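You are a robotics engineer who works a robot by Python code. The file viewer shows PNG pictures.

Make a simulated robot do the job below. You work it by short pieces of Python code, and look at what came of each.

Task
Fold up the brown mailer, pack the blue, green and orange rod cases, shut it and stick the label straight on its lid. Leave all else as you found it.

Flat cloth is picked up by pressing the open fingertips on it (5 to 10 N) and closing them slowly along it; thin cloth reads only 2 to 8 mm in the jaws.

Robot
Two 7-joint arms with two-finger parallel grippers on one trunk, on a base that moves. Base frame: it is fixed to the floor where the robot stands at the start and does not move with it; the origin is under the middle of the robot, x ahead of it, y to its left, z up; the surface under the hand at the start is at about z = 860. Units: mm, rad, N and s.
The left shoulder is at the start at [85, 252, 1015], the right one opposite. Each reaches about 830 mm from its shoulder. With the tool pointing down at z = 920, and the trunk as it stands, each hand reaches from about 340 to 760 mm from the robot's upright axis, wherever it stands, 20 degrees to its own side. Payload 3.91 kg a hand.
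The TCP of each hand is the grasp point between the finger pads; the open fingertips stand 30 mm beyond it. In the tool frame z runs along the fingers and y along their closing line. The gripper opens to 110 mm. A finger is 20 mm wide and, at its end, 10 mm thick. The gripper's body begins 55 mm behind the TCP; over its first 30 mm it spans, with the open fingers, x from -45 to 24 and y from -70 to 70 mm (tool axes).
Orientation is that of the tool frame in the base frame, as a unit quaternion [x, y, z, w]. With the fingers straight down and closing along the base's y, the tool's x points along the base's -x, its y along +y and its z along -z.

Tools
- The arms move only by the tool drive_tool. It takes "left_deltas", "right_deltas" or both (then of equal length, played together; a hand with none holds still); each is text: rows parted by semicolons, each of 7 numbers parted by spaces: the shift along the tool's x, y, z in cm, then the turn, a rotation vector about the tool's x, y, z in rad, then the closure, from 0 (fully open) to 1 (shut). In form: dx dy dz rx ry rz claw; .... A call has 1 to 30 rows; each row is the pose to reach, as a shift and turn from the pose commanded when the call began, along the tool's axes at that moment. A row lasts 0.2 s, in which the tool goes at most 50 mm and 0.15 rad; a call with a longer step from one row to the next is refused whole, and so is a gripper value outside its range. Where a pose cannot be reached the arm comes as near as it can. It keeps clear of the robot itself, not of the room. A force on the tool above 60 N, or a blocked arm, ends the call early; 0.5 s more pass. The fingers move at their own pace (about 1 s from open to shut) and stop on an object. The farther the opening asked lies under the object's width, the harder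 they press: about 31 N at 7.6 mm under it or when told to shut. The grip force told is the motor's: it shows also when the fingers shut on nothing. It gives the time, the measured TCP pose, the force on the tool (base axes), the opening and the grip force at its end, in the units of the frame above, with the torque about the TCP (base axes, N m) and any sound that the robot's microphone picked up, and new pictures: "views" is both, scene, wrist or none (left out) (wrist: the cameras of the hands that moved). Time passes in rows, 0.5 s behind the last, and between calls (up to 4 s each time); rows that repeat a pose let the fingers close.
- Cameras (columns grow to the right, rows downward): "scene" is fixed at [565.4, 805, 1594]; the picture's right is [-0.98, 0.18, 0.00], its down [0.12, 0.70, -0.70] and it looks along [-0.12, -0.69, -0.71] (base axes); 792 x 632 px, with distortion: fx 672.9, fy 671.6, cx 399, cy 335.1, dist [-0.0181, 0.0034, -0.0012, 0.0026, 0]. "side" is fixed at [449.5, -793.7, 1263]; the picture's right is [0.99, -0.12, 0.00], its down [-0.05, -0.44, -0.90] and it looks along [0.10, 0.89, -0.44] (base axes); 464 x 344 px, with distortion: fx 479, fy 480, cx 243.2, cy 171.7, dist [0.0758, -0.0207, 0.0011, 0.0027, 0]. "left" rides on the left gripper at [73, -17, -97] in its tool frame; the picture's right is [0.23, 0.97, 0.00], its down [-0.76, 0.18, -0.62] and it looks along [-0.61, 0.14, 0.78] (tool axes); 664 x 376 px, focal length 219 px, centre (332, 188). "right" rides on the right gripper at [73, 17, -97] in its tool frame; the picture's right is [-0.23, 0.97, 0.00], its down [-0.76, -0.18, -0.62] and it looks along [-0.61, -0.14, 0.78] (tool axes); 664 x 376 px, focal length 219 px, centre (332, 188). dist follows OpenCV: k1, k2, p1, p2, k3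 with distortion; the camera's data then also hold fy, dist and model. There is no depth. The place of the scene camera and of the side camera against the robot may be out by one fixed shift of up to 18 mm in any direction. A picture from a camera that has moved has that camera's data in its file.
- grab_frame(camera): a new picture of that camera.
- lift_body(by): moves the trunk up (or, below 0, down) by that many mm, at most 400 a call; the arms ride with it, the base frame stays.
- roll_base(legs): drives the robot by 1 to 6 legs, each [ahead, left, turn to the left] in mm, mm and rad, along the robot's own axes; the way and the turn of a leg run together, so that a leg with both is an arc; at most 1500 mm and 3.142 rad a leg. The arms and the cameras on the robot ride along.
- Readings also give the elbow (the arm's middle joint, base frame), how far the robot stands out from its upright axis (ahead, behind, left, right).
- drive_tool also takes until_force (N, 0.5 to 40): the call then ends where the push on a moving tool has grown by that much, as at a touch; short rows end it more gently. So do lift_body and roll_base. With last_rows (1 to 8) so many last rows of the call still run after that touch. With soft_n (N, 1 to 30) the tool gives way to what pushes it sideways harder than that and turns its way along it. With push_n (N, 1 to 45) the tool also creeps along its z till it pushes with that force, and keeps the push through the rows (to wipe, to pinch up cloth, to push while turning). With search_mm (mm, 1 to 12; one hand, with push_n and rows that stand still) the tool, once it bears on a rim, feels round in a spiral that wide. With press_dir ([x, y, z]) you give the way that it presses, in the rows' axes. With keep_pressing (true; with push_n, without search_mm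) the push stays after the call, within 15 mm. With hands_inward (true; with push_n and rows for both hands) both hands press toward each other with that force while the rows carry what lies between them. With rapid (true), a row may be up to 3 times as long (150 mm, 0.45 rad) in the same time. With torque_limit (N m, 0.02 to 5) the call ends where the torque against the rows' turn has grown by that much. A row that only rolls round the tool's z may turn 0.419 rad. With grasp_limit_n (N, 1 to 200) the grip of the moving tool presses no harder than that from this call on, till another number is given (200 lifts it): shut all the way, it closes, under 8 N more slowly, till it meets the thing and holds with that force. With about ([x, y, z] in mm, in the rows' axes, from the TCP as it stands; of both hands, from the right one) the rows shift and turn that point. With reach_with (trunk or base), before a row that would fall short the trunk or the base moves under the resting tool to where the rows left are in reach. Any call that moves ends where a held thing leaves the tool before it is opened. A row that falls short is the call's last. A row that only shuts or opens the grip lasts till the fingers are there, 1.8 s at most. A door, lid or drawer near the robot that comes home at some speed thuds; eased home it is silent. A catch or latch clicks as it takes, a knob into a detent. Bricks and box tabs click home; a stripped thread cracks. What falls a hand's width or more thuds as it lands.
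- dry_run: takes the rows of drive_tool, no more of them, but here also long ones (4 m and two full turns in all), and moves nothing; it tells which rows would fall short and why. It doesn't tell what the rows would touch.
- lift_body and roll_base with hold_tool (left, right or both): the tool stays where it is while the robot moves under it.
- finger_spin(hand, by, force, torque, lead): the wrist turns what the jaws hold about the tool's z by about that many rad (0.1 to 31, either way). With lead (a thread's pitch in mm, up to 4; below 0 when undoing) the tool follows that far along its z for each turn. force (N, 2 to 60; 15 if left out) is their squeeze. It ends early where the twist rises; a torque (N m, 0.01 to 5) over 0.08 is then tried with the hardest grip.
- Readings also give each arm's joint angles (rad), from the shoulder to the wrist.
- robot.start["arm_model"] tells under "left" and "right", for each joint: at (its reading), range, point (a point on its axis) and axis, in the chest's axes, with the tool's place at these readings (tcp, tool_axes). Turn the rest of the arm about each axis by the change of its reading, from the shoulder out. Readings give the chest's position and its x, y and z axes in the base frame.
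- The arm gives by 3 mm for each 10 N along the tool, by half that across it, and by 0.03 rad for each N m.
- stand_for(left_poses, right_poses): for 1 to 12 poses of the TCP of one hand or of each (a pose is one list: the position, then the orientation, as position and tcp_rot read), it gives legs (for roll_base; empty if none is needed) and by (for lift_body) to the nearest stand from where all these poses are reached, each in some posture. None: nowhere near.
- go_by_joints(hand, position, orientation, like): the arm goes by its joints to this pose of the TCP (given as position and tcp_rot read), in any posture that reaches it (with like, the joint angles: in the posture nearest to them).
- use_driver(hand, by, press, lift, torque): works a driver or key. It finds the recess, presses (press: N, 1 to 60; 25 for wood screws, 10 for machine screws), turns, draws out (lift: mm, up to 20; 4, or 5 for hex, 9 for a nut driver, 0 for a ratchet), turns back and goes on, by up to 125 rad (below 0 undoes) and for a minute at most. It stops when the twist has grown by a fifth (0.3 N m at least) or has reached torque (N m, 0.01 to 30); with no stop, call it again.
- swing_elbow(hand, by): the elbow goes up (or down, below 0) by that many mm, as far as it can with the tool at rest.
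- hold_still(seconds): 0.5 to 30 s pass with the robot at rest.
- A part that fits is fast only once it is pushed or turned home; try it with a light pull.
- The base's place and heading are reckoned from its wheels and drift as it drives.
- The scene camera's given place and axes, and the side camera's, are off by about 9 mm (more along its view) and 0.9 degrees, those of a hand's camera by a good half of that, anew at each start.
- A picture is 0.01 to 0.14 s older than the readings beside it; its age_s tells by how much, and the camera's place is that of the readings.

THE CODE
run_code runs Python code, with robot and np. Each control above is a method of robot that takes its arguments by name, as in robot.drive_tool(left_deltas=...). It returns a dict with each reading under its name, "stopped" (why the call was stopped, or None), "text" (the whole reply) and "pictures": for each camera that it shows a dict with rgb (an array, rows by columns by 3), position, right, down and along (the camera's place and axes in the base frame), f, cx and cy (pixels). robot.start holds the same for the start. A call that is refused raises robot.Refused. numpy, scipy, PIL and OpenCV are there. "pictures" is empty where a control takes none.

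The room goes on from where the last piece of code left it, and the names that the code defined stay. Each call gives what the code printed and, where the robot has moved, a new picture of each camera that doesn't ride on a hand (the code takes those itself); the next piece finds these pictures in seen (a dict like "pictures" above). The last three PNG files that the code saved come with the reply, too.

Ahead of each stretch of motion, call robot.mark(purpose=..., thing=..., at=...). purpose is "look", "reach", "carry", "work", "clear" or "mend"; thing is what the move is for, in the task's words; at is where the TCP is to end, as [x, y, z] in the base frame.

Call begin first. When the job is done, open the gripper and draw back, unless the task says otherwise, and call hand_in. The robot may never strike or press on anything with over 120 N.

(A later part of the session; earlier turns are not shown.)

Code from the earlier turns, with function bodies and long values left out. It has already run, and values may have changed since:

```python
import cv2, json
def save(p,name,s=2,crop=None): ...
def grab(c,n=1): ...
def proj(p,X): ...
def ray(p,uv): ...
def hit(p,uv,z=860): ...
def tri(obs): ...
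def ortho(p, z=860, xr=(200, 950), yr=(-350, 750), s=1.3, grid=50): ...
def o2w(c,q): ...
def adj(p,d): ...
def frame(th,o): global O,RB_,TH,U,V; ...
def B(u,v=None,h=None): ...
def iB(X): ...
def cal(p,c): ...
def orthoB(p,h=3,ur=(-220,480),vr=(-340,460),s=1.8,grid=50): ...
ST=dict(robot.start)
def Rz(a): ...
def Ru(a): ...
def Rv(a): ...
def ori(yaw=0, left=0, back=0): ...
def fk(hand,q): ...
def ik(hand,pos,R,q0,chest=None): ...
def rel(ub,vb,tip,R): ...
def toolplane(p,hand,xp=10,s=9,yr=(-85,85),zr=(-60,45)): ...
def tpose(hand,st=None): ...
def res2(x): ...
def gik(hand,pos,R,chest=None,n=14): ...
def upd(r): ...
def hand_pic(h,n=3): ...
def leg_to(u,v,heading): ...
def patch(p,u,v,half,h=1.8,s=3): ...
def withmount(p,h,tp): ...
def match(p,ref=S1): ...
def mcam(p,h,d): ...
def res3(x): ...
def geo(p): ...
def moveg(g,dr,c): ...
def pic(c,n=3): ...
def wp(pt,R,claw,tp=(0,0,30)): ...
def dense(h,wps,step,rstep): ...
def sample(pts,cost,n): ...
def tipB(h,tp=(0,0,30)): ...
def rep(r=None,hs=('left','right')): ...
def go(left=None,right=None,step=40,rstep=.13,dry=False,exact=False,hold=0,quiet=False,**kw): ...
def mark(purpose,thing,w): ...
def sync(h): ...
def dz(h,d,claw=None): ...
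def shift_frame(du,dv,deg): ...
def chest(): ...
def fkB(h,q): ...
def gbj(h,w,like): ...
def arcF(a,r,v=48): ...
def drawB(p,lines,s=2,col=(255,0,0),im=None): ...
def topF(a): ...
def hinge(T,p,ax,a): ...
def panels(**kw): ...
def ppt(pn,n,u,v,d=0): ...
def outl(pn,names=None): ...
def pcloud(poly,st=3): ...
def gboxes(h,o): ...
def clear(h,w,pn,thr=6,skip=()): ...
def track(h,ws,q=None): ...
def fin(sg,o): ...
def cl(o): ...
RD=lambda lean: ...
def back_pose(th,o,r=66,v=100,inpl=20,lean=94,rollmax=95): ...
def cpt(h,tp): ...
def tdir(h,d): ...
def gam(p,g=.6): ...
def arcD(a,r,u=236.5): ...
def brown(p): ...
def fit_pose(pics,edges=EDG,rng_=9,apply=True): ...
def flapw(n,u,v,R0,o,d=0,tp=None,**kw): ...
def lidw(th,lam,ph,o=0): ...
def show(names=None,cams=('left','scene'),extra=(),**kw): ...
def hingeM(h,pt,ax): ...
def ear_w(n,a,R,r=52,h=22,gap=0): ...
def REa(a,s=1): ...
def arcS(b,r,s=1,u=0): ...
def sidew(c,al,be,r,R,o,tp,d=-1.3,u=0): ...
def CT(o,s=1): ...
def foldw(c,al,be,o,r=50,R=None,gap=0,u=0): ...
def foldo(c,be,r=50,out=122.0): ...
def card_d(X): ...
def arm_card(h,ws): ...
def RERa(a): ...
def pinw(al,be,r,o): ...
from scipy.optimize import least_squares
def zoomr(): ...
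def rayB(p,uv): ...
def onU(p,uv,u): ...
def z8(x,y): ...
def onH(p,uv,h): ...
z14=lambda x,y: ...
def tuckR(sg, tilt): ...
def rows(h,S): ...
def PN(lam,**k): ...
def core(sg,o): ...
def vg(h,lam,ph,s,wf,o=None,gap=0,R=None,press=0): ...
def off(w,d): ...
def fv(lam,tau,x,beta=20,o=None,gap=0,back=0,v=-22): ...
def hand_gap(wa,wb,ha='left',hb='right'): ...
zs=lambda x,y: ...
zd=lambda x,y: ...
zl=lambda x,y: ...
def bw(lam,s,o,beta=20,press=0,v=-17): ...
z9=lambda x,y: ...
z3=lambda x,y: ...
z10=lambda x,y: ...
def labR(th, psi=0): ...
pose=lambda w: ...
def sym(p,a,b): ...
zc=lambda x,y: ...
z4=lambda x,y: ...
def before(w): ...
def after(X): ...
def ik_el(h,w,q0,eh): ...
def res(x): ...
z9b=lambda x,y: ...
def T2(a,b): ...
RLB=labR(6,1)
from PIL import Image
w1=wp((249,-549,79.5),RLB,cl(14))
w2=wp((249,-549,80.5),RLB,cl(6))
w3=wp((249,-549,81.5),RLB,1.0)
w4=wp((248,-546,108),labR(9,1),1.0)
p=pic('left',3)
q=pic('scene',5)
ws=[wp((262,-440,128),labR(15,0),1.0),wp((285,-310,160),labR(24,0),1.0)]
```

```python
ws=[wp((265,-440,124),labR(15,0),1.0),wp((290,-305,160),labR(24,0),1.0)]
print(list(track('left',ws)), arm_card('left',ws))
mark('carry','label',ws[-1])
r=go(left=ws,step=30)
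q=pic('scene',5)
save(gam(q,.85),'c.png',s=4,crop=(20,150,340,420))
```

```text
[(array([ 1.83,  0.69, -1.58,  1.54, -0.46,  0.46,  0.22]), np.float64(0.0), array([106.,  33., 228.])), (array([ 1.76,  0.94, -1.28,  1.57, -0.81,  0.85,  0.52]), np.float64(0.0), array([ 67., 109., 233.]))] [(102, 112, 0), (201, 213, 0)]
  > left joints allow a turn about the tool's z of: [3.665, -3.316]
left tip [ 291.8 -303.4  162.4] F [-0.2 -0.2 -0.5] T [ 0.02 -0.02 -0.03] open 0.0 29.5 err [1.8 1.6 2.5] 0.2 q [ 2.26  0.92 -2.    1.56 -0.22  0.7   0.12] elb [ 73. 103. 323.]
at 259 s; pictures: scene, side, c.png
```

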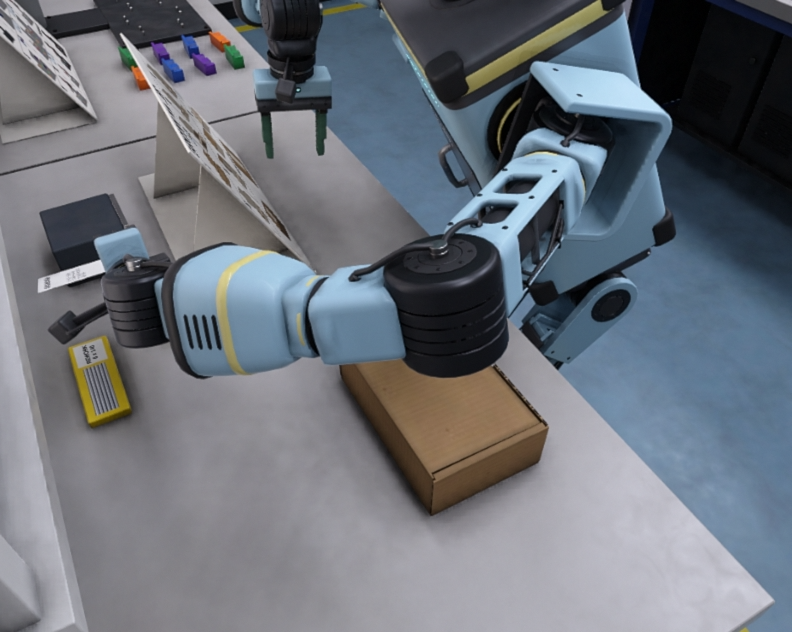

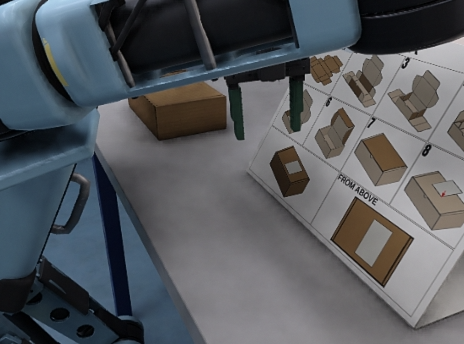

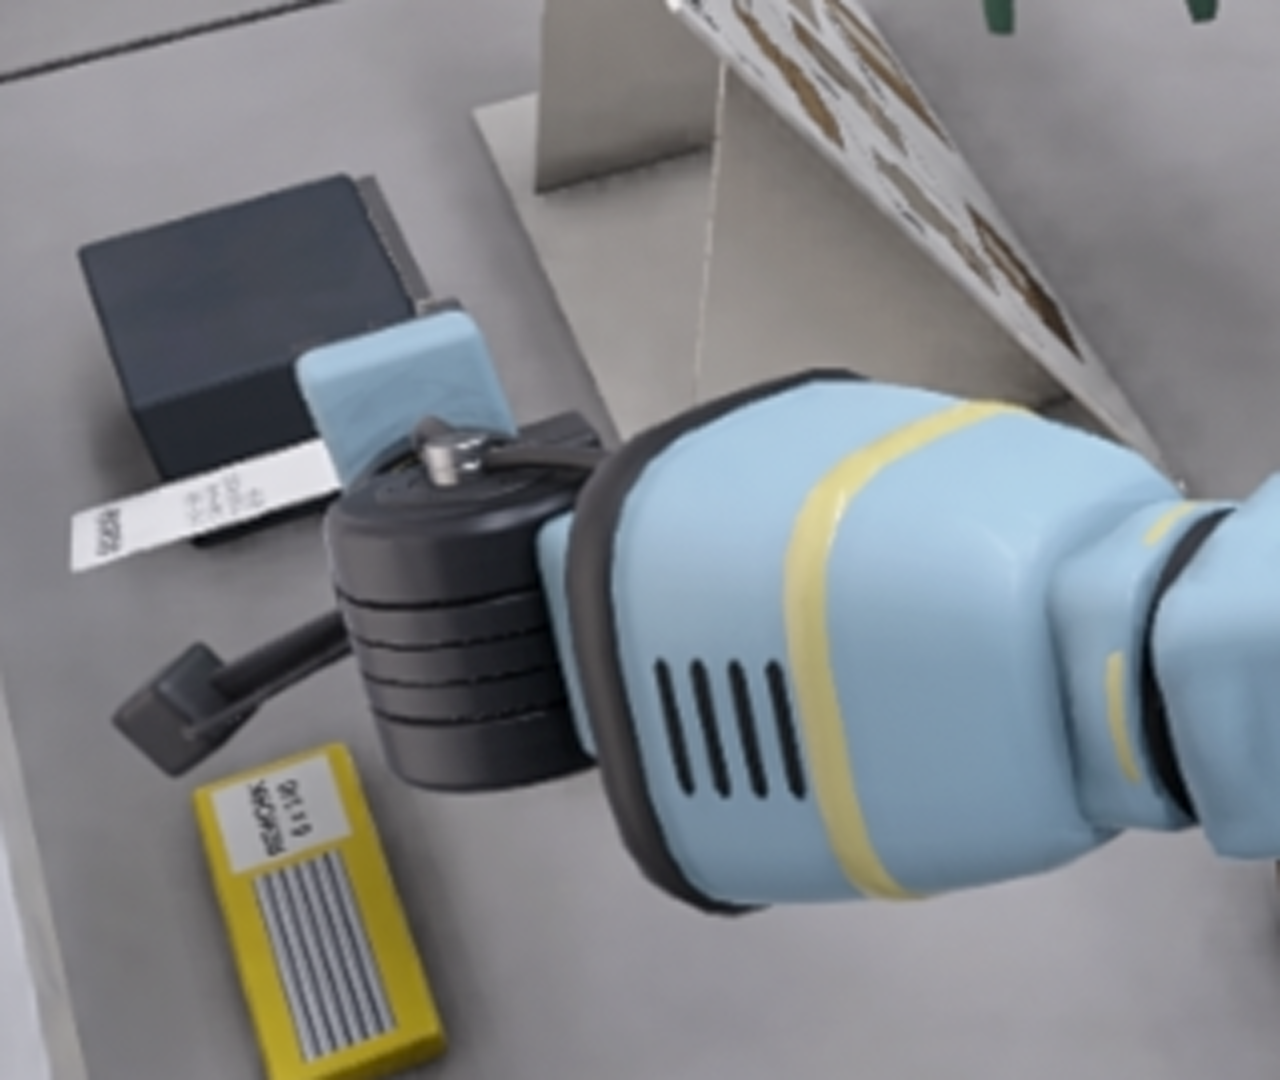

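```python
leg=leg_to(-462,-37,0.341);print(leg, ST['robot x, y, heading'])
x,y,a=ST['robot x, y, heading']
def along(leg,s):
    d=np.array(leg[:2])*s;w=leg[2]*s
    if abs(w)>1e-6:
        M=np.array([[np.sin(w),-(1-np.cos(w))],[1-np.cos(w),np.sin(w)]])/w;d=M@d
    c,s_=np.cos(a),np.sin(a);return np.array([x+c*d[0]-s_*d[1],y+s_*d[0]+c*d[1]]),a+w
def ride(P_,s):
    o,b=along(leg,s);t=b-a;Rr=np.array([[np.cos(t),-np.sin(t)],[np.sin(t),np.cos(t)]])
    Q=np.array(P_,float).copy();Q[:2]=o+Rr@(Q[:2]-[x,y]);return iB(Q).round()
pl_,Rl_=tpose('left');pr_,Rr_=tpose('right')
for s in np.linspace(0,1,6):
    print(round(s,1),'Ltip',ride(pl_+Rl_@[0,0,30],s),'labfar',ride(pl_+Rl_@[104,0,3],s),'Lelb',ride(ST['left_elbow'],s),'Rtip',ride(pr_+Rr_@[0,0,30],s),'base',ride([x,y,0],s)[:2])
print(ST['stands out'] if 'stands out' in ST else [k for k in ST if k.startswith('stands')])
```

```text
[-167.62969081764908, 255.10069811158172, 0.255] [217.9, -114.6, 0.086]
0.0 Ltip [ 292. -303.  162.] labfar [ 396. -279.  173.] Lelb [ 73. 103. 323.] Rtip [ -14. -480.  135.] base [-329. -311.]
0.2 Ltip [ 270. -214.  162.] labfar [ 372. -184.  173.] Lelb [ 31. 180. 323.] Rtip [ -27. -407.  135.] base [-350. -253.]
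0.4 Ltip [ 243. -127.  162.] labfar [344. -91. 173.] Lelb [-16. 255. 323.] Rtip [ -43. -334.  135.] base [-374. -197.]
0.6 Ltip [212. -41. 162.] labfar [311.  -0. 173.] Lelb [-66. 328. 323.] Rtip [ -63. -262.  135.] base [-400. -142.]
0.8 Ltip [176.  44. 162.] labfar [273.  89. 173.] Lelb [-120.  398.  323.] Rtip [ -87. -191.  135.] base [-430.  -89.]
1.0 Ltip [137. 127. 162.] labfar [231. 177. 173.] Lelb [-178.  465.  323.] Rtip [-115. -122.  135.] base [-462.  -37.]
[660.0, 288.0, 576.0, 455.0]
at 259 s; pictures: none, as the robot has not moved
```

```python
robot.mark(purpose='carry',thing='label',at=[float(t) for t in B(137,140,175)])
r=upd(robot.roll_base(legs=[leg]));sync('left');sync('right');rep(r)
print(ST['robot x, y, heading'])
pR=pic('right',3);save(gam(pR,.8),'r.png',s=2)
pL=pic('left',3);save(gam(pL,.8),'l.png',s=2)
```

```text
left tip [132.6 124.1 161.2] F [ 0.6 -0.3  0.6] T [-0.01 -0.05 -0.03] open 0.0 29.5 err [0. 0. 0.] 0.0 q [ 2.26  0.92 -2.    1.56 -0.22  0.7   0.12] elb [-179.  465.  324.]
right tip [-118.6 -122.1  134.3] F [0.3 0.4 0.1] T [ 0.01  0.04 -0.01] open 69.7 0.1 err [0. 0. 0.] 0.0 q [ 2.33  0.53 -1.62  2.28 -1.37  1.49  0.17] elb [-116. -432.  374.]
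[-7.2, 101.4, 0.335]
at 262 s; pictures: scene, side, r.png, l.png
```

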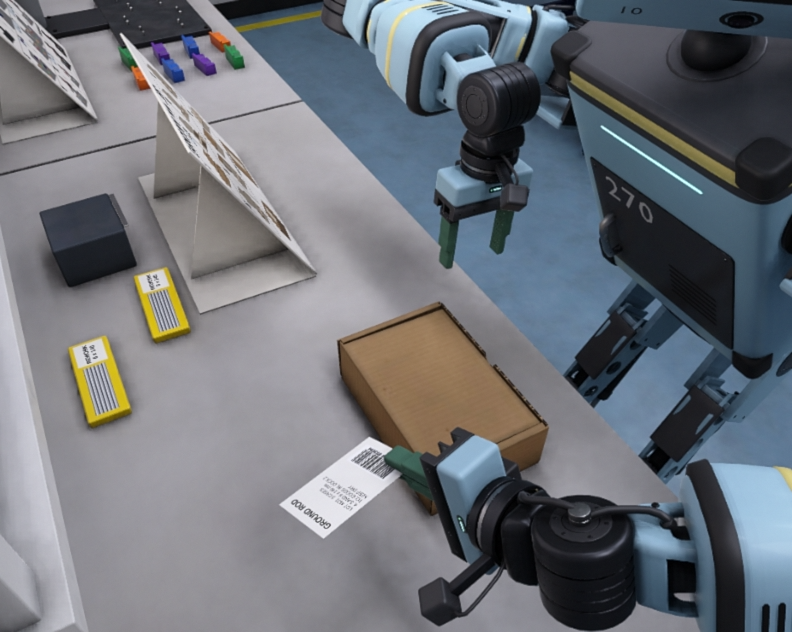

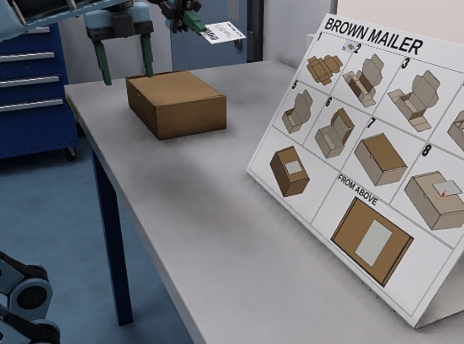

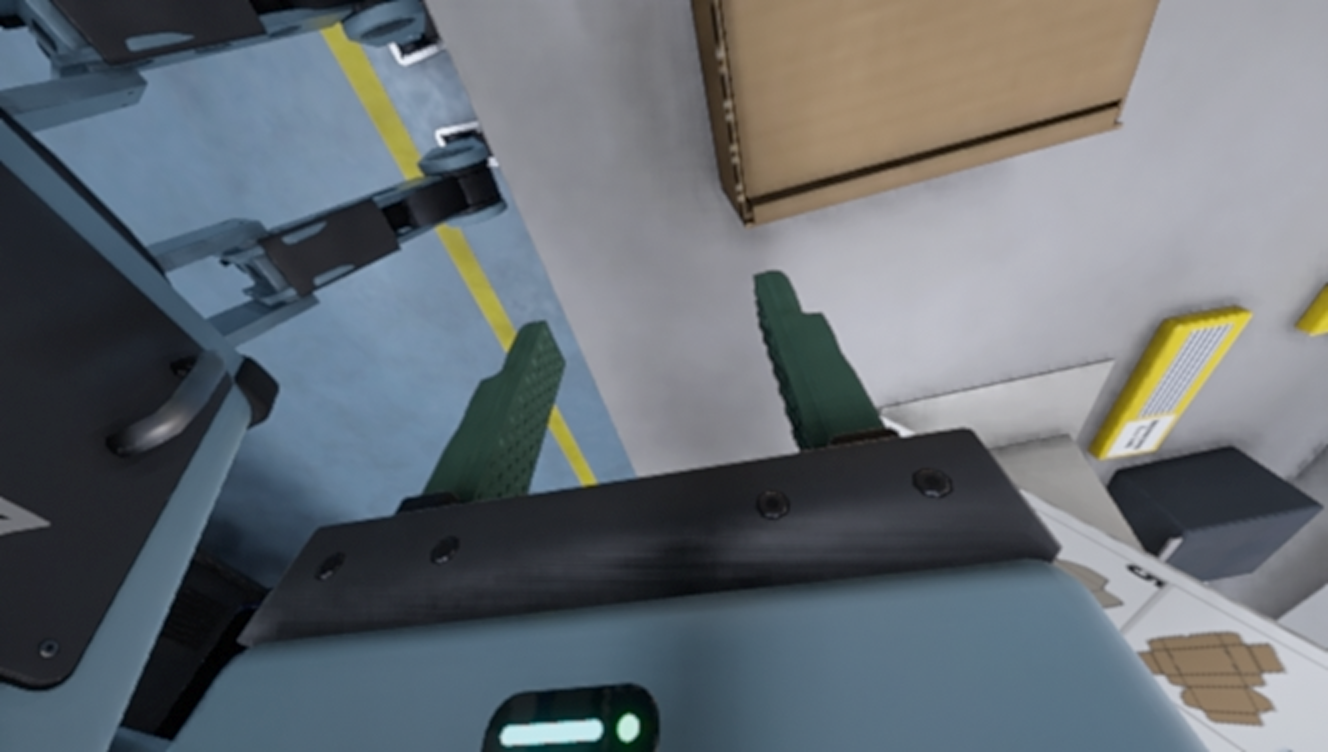

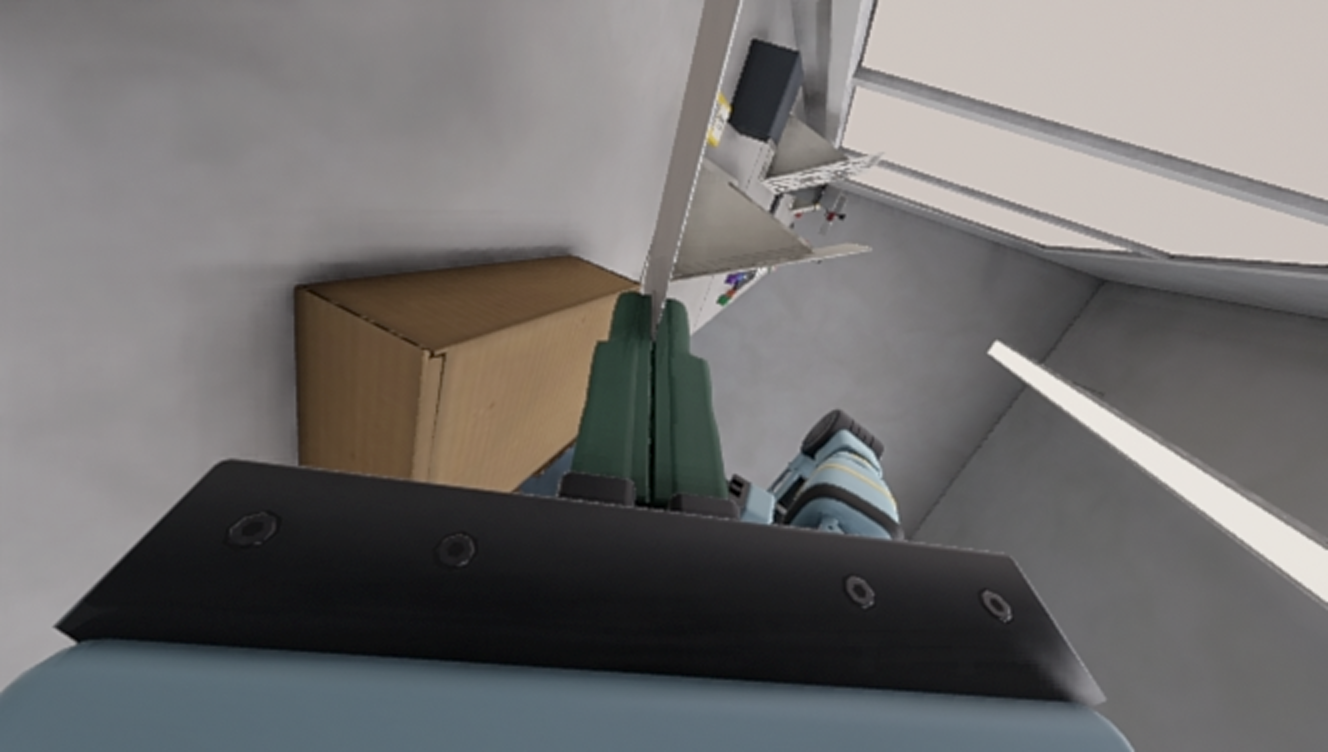

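```python
pC=pic('scene',6);pS=pic('side',6)
def labC(p,R,x0=-10,z0=3,L=114,W=77,ang=0):
    c,s=np.cos(np.radians(ang)),np.sin(np.radians(ang))
    q=[(0,0),(L,0),(L,W),(0,W)]
    return np.array([iB(p+R@np.array([x0+c*a_-s*b_,0,z0+s*a_+c*b_])) for a_,b_ in q])
Lc=labC(*tpose('left'));print(Lc.round(1))
boxl=[np.array([(-77,-120,h),(77,-120,h),(77,120,h),(-77,120,h),(-77,-120,h)],float) for h in (0,74)]
ex=boxl+[np.vstack([Lc,Lc[:1]])]
im=drawB(gam(pC,.9),ex,s=4);Image.fromarray(im[1100:2250,1000:2300]).save('c.png')
im=drawB(gam(pR,.9),ex,s=2);Image.fromarray(im).save('r.png')
im=drawB(gam(pL,.9),ex,s=2);Image.fromarray(im).save('l.png')
```

```text
[[116.8 145.5 172.3]
 [227.2 173.8 172.1]
 [244.6 105.7 140.7]
 [134.2  77.4 140.8]]
at 262 s; pictures: c.png, r.png, l.png
```

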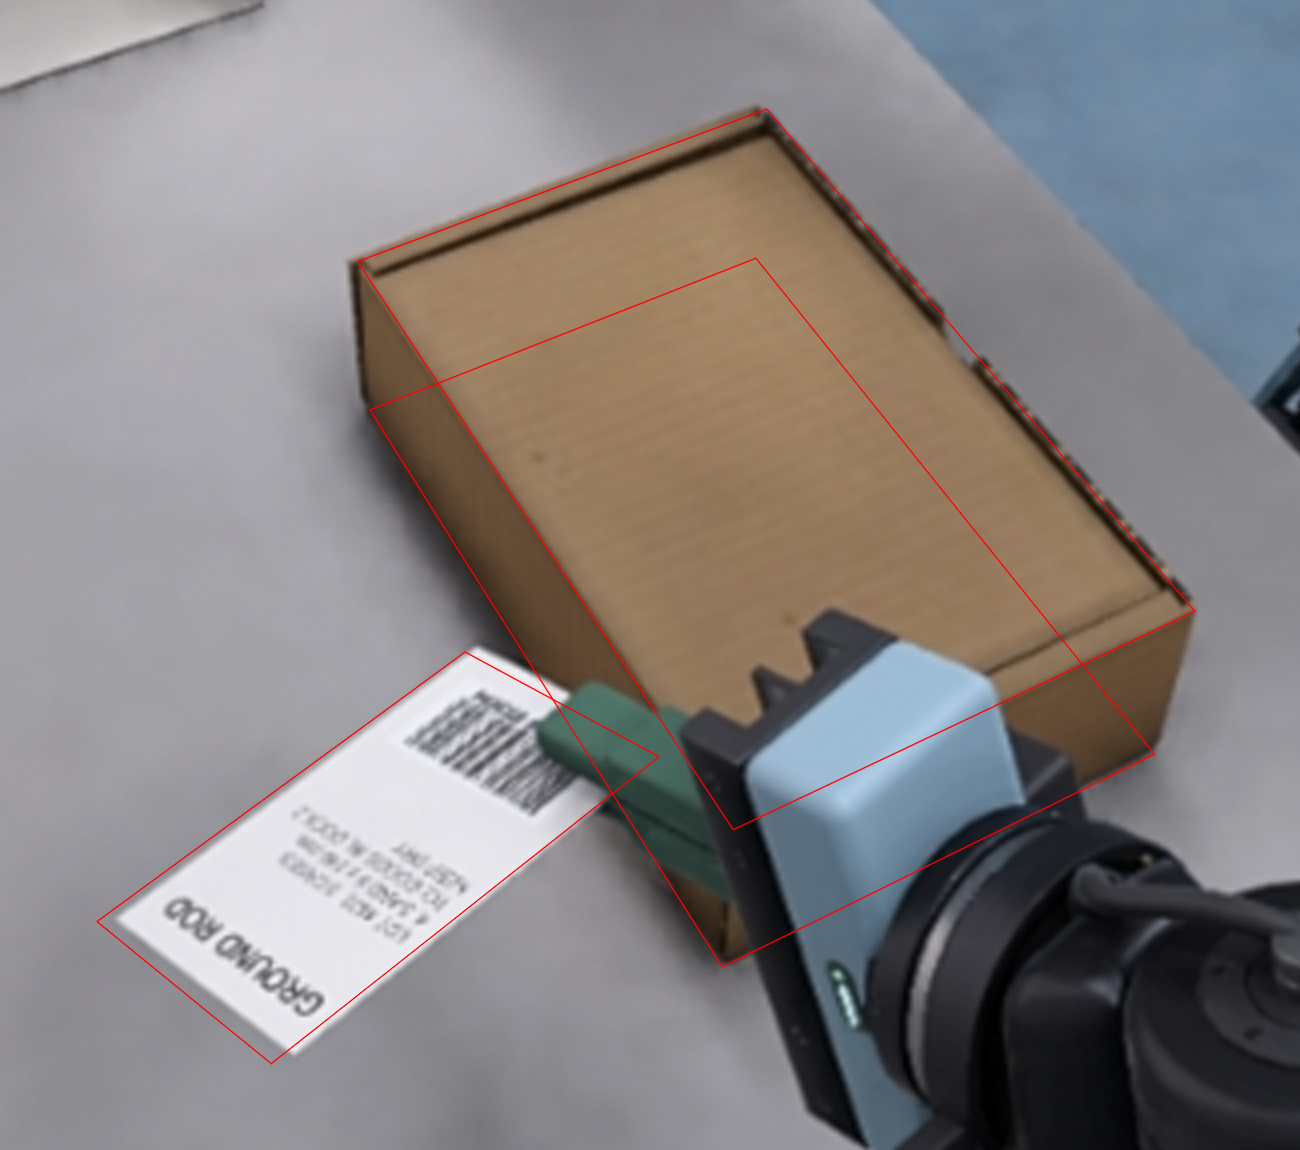

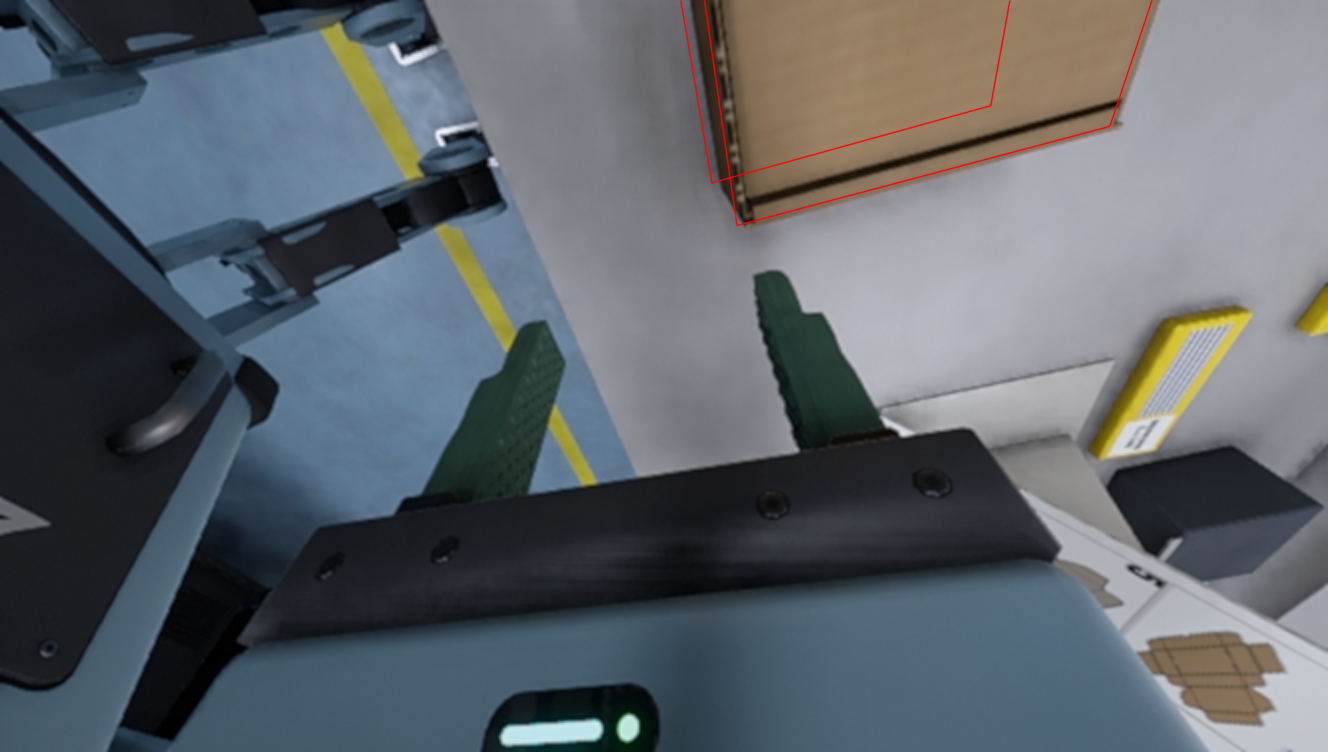

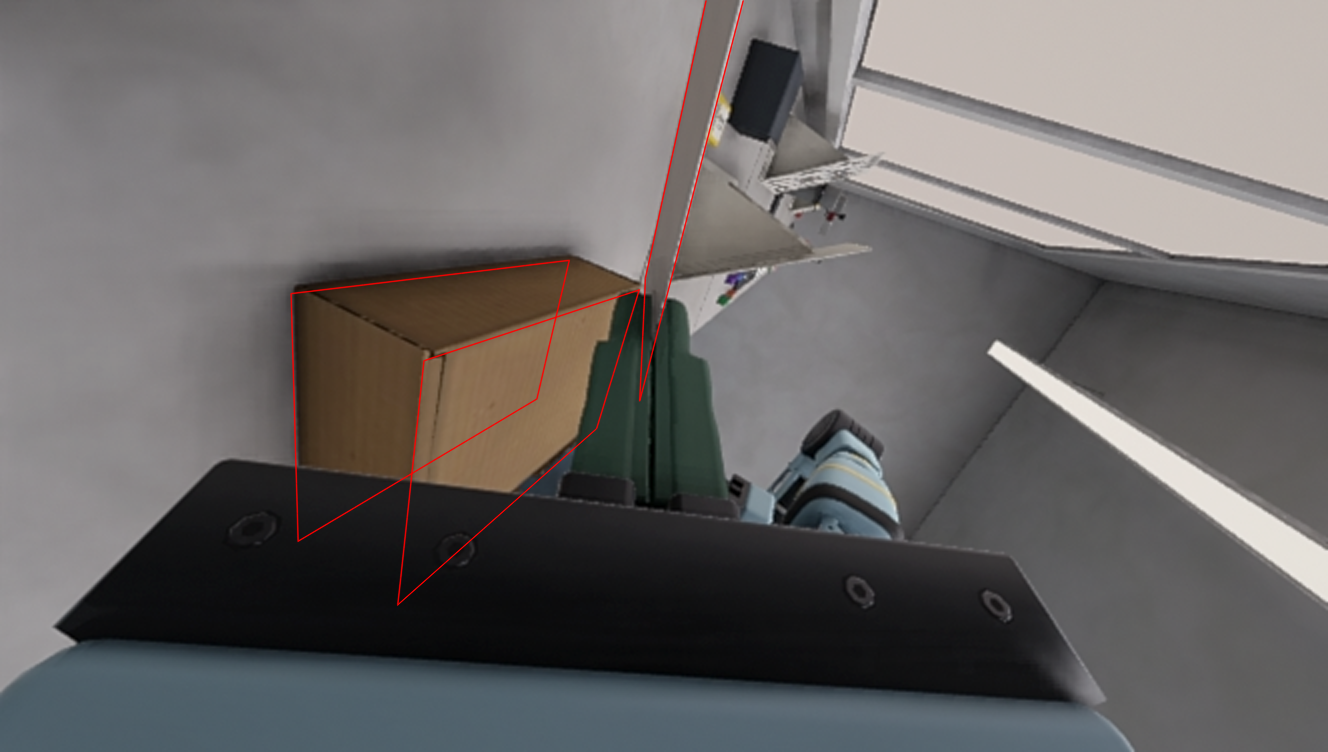

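```python
def px(uv,s):return (np.array(uv,float)+.5)/s-.5
obs=[(pR,(748,224),(-77,-120,75)),(pR,(1121,125),(77,-120,75)),(pR,(723,190),(-77,-120,0)),
     (pL,(296,287),(77,120,0)),(pL,(575,256),(77,-120,0)),(pL,(430,350),(77,120,75))]
def res(x):
    c,s=np.cos(np.radians(x[2])),np.sin(np.radians(x[2]));o=[]
    for p,uv,q in obs:
        o+=list(proj(p,B((x[0]+c*q[0]-s*q[1],x[1]+s*q[0]+c*q[1],q[2])))-px(uv,2))
    return o
f=least_squares(res,[0,0,0]);print(f.x.round(2),np.round(f.fun,1))
# label corners in the scene picture -> tool frame
pl_,Rl_=tpose('left')
for uv in [(476,647),(116,918),(293,1053)]:
    C,d=rayB(pC,px((uv[0]+1000,uv[1]+1100),4));n=RB_.T@Rl_[:,1];t=((iB(pl_)-C)@n)/(d@n);X=C+d*t
    print((Rl_.T@(B(X)-pl_)).round(1))
save(gam(pS,.9),'s.png',s=7,crop=(290,150,464,310))
save(gam(pS,.9),'s2.png',s=8,crop=(110,0,270,150))
```

```text
[ 4.3  -2.2   0.29] [ 0.4  2.3  0.8  1.4 -1.3 -2.7 -0.6 -1.1 -2.  -0.7 -0.1  1.1]
[-12.8  -0.   78.7]
[100.5   0.   76.5]
[99.3  0.   1.2]
at 262 s; pictures: s.png, s2.png
```

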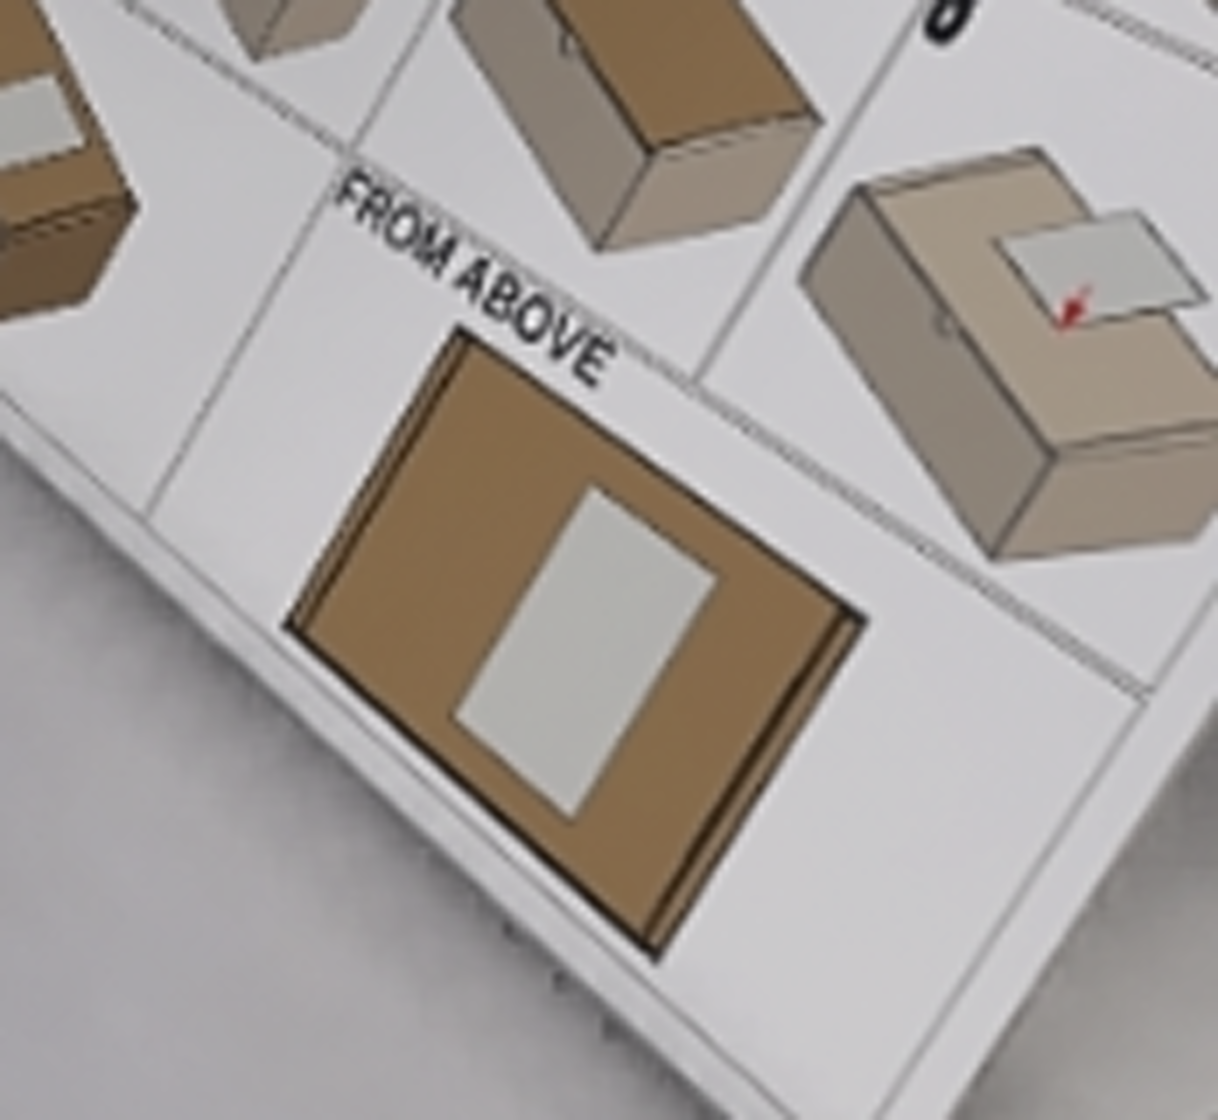

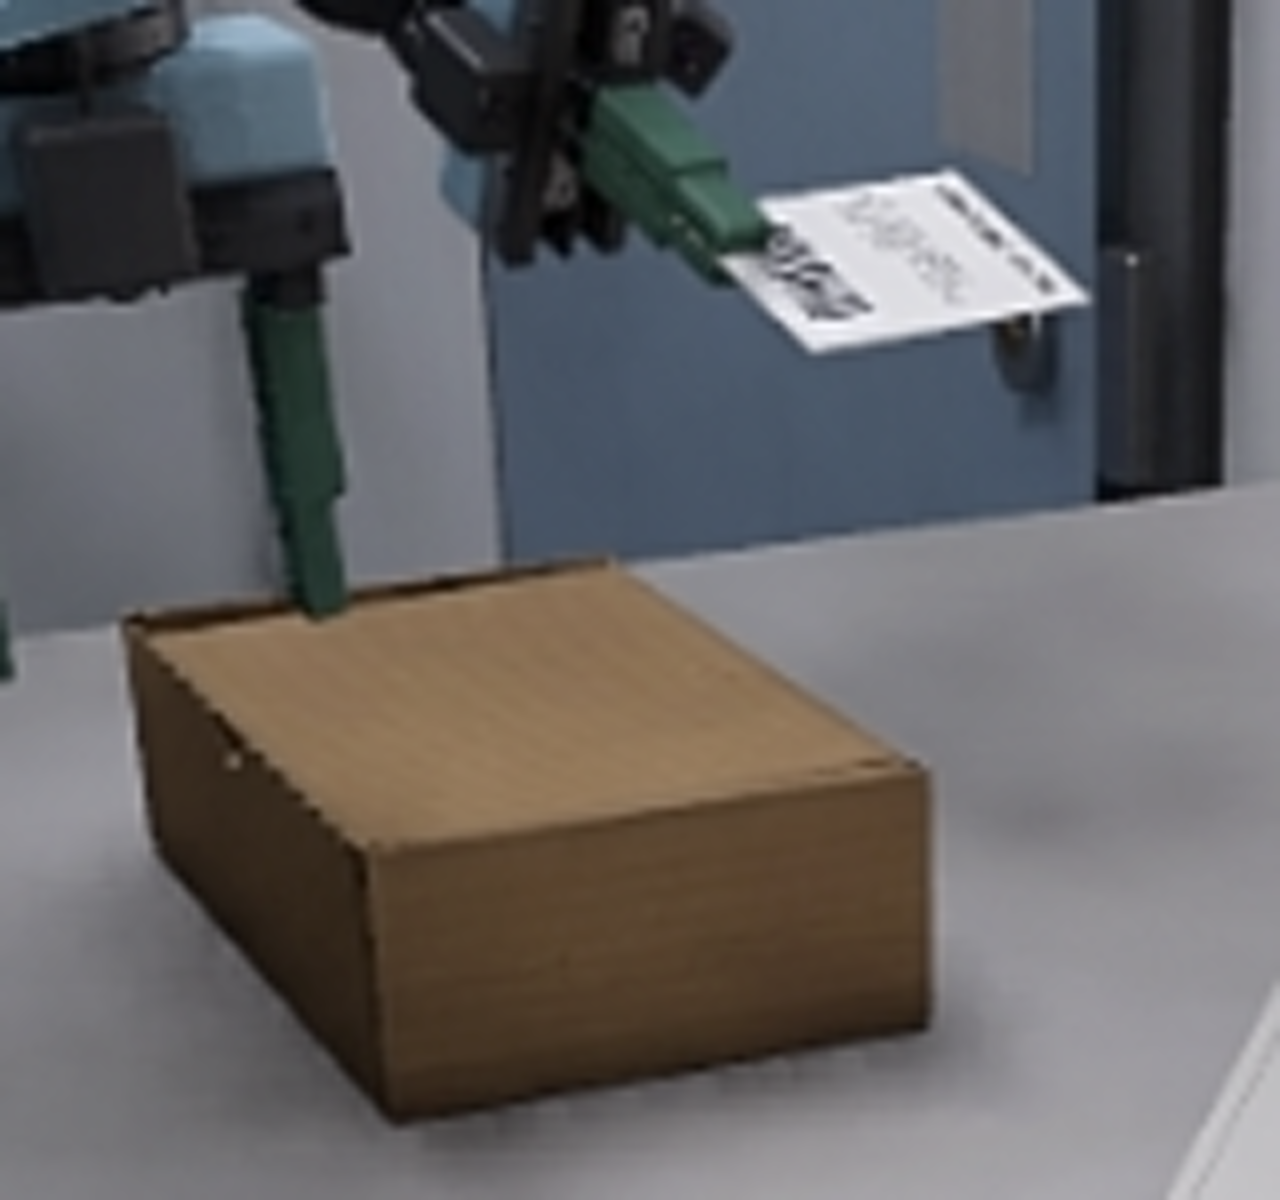

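```python
H=cv2.getPerspectiveTransform(np.float32([(458,325),(868,620),(657,963),(283,625)]),np.float32([(77,120),(77,-120),(-77,-120),(-77,120)]))
lq=cv2.perspectiveTransform(np.float32([[(592,484),(717,578),(572,822),(453,717)]]),H)[0];print(lq.round(1),lq.mean(0))
shift_frame(4.0,-2.0,0.2)
EDGE=(46,0,77)
def wlab(u,v,h,th=32,psi=-0.9,claw=1.0,roll=0):return wp((u,v,h),Rz(psi)@Rv(roll)@ori(180,90-th),claw,tp=EDGE)
RP=ori(-90,0,0)
wl=wlab(0,-54,73);wr=wp((6,-55,79),RP,cl(60))
print('gap',hand_gap(wl,wr),clear('left',wl,panels(),12),clear('right',wr,panels(),12))
print(gboxes('left',0))
wlh=wlab(0,-54,90);wrh=wp((6,-60,135),RP,cl(60))
print('gap',hand_gap(wlh,wrh))
WL=[wlab(70,0,125,th=29,psi=4),wlh];WR=[wp((-40,-95,150),ori(-83,0,2),cl(64)),wrh]
SL=sample(*dense('left',WL,30,.1),10);SR=sample(*dense('right',WR,30,.1),10)
print([hand_gap(a_,b_) for a_,b_ in zip(SL,SR)]);print([clear('left',a_,panels(),15) for a_ in SL])
print(list(track('left',SL))[-1],list(track('right',SR))[-1])
go(left=WL,right=WR,dry=True);
```

```text
[[ 56.   17.4]
 [ 55.7 -55.5]
 [-57.4 -56.6]
 [-57.2  17.5]] [ -0.719 -19.278]
gap 25 [] [('f+', 'Lid', 5), ('f-', 'Lid', 6)]
{'f+': [(-10, 10), (0.0, 10.0), (0, 30)], 'f-': [(-10, 10), (-10.0, -0.0), (0, 30)], 'r+': [(-11, 11), (0.0, 15.0), (-55, 0)], 'r-': [(-11, 11), (-15.0, -0.0), (-55, 0)], 'body': [(-24, 24), (-68, 68), (-105, -55)], 'motor': [(-46, -24), (-22, 22), (-115, -65)], 'flange': [(-35, 35), (-35, 35), (-145, -105)], 'wrist': [(-52, 52), (-52, 52), (-245, -145)], 'cam': [(60, 97), (-30, 0), (-122, -85)]}
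gap 33
[236, 201, 168, 135, 104, 76, 55, 39, 29, 33]
[[], [], [], [], [], [], [], [], [], []]
(array([ 1.46,  0.8 , -1.06,  2.11, -1.43,  0.91,  1.06]), np.float64(0.0), array([-184.,  438.,  161.])) (array([ 2.12,  0.29, -1.47,  1.66, -1.48,  1.69, -0.2 ]), np.float64(0.0), array([ -84., -353.,  315.]))
6 rows every row is in reach
at 262 s; pictures: scene, side
```

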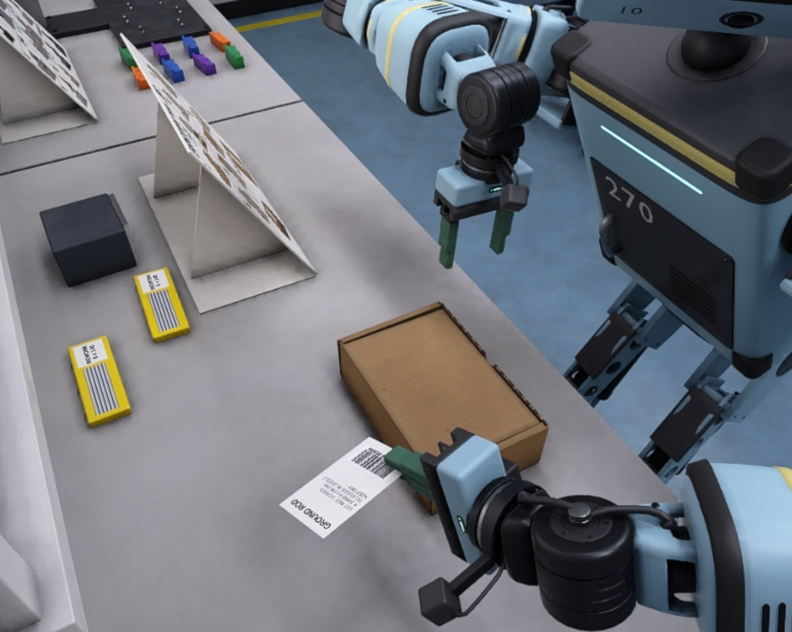

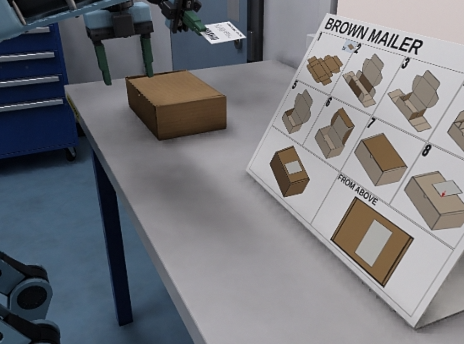

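```python
wlh=wlab(-0.5,-56,92);wrh=wp((6,-63,135),RP,cl(60))
WL=[wlab(70,0,125,th=29,psi=4),wlh];WR=[wp((-40,-98,150),ori(-83,0,2),cl(64)),wrh]
mark('carry','label',wlh)
r=go(left=WL,right=WR,step=24,rstep=.07)
pR=pic('right',5);pL=pic('left',3);pC=pic('scene',4);pS=pic('side',4)
Lc=labC(*tpose('left'),x0=-11.5,z0=2.3,L=113.3,W=75.5,ang=-1);print(Lc.round(1))
ex=boxl[1:]+[np.vstack([Lc,Lc[:1]])]
Image.fromarray(drawB(gam(pR,.9),ex,s=2)).save('r.png')
Image.fromarray(drawB(gam(pL,.9),ex,s=2)).save('l.png')
save(gam(pS,.9),'s2.png',s=8,crop=(110,0,270,150))
```

```text
> left joints allow a turn about the tool's z of: [4.014, -3.665]
  > right joints allow a turn about the tool's z of: [3.84, -2.793]
left tip [-47.8 -13.1 119.1] F [0.9 1.  0.4] T [ 0.01 -0.01  0.02] open 0.0 30.2 err [-1.8  2.4  2. ] 0.4 q [ 2.41  0.76 -2.19  2.12 -0.39  0.31  0.3 ] elb [-159.  431.  362.]
right tip [  4.3 -61.2 135.8] F [-0.1 -0.2  0.2] T [-0.03  0.    0.03] open 60.7 0.0 err [-1.6  1.8  0.8] 0.2 q [ 2.26  0.3  -1.64  1.66 -1.35  1.55 -0.22] elb [ -92. -356.  354.]
[[-58.8  10.7 133.6]
 [ 54.5  10.3 134.6]
 [ 54.6 -54.   95. ]
 [-58.7 -53.6  94. ]]
at 264 s; pictures: scene, side, r.png, l.png, s2.png
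```

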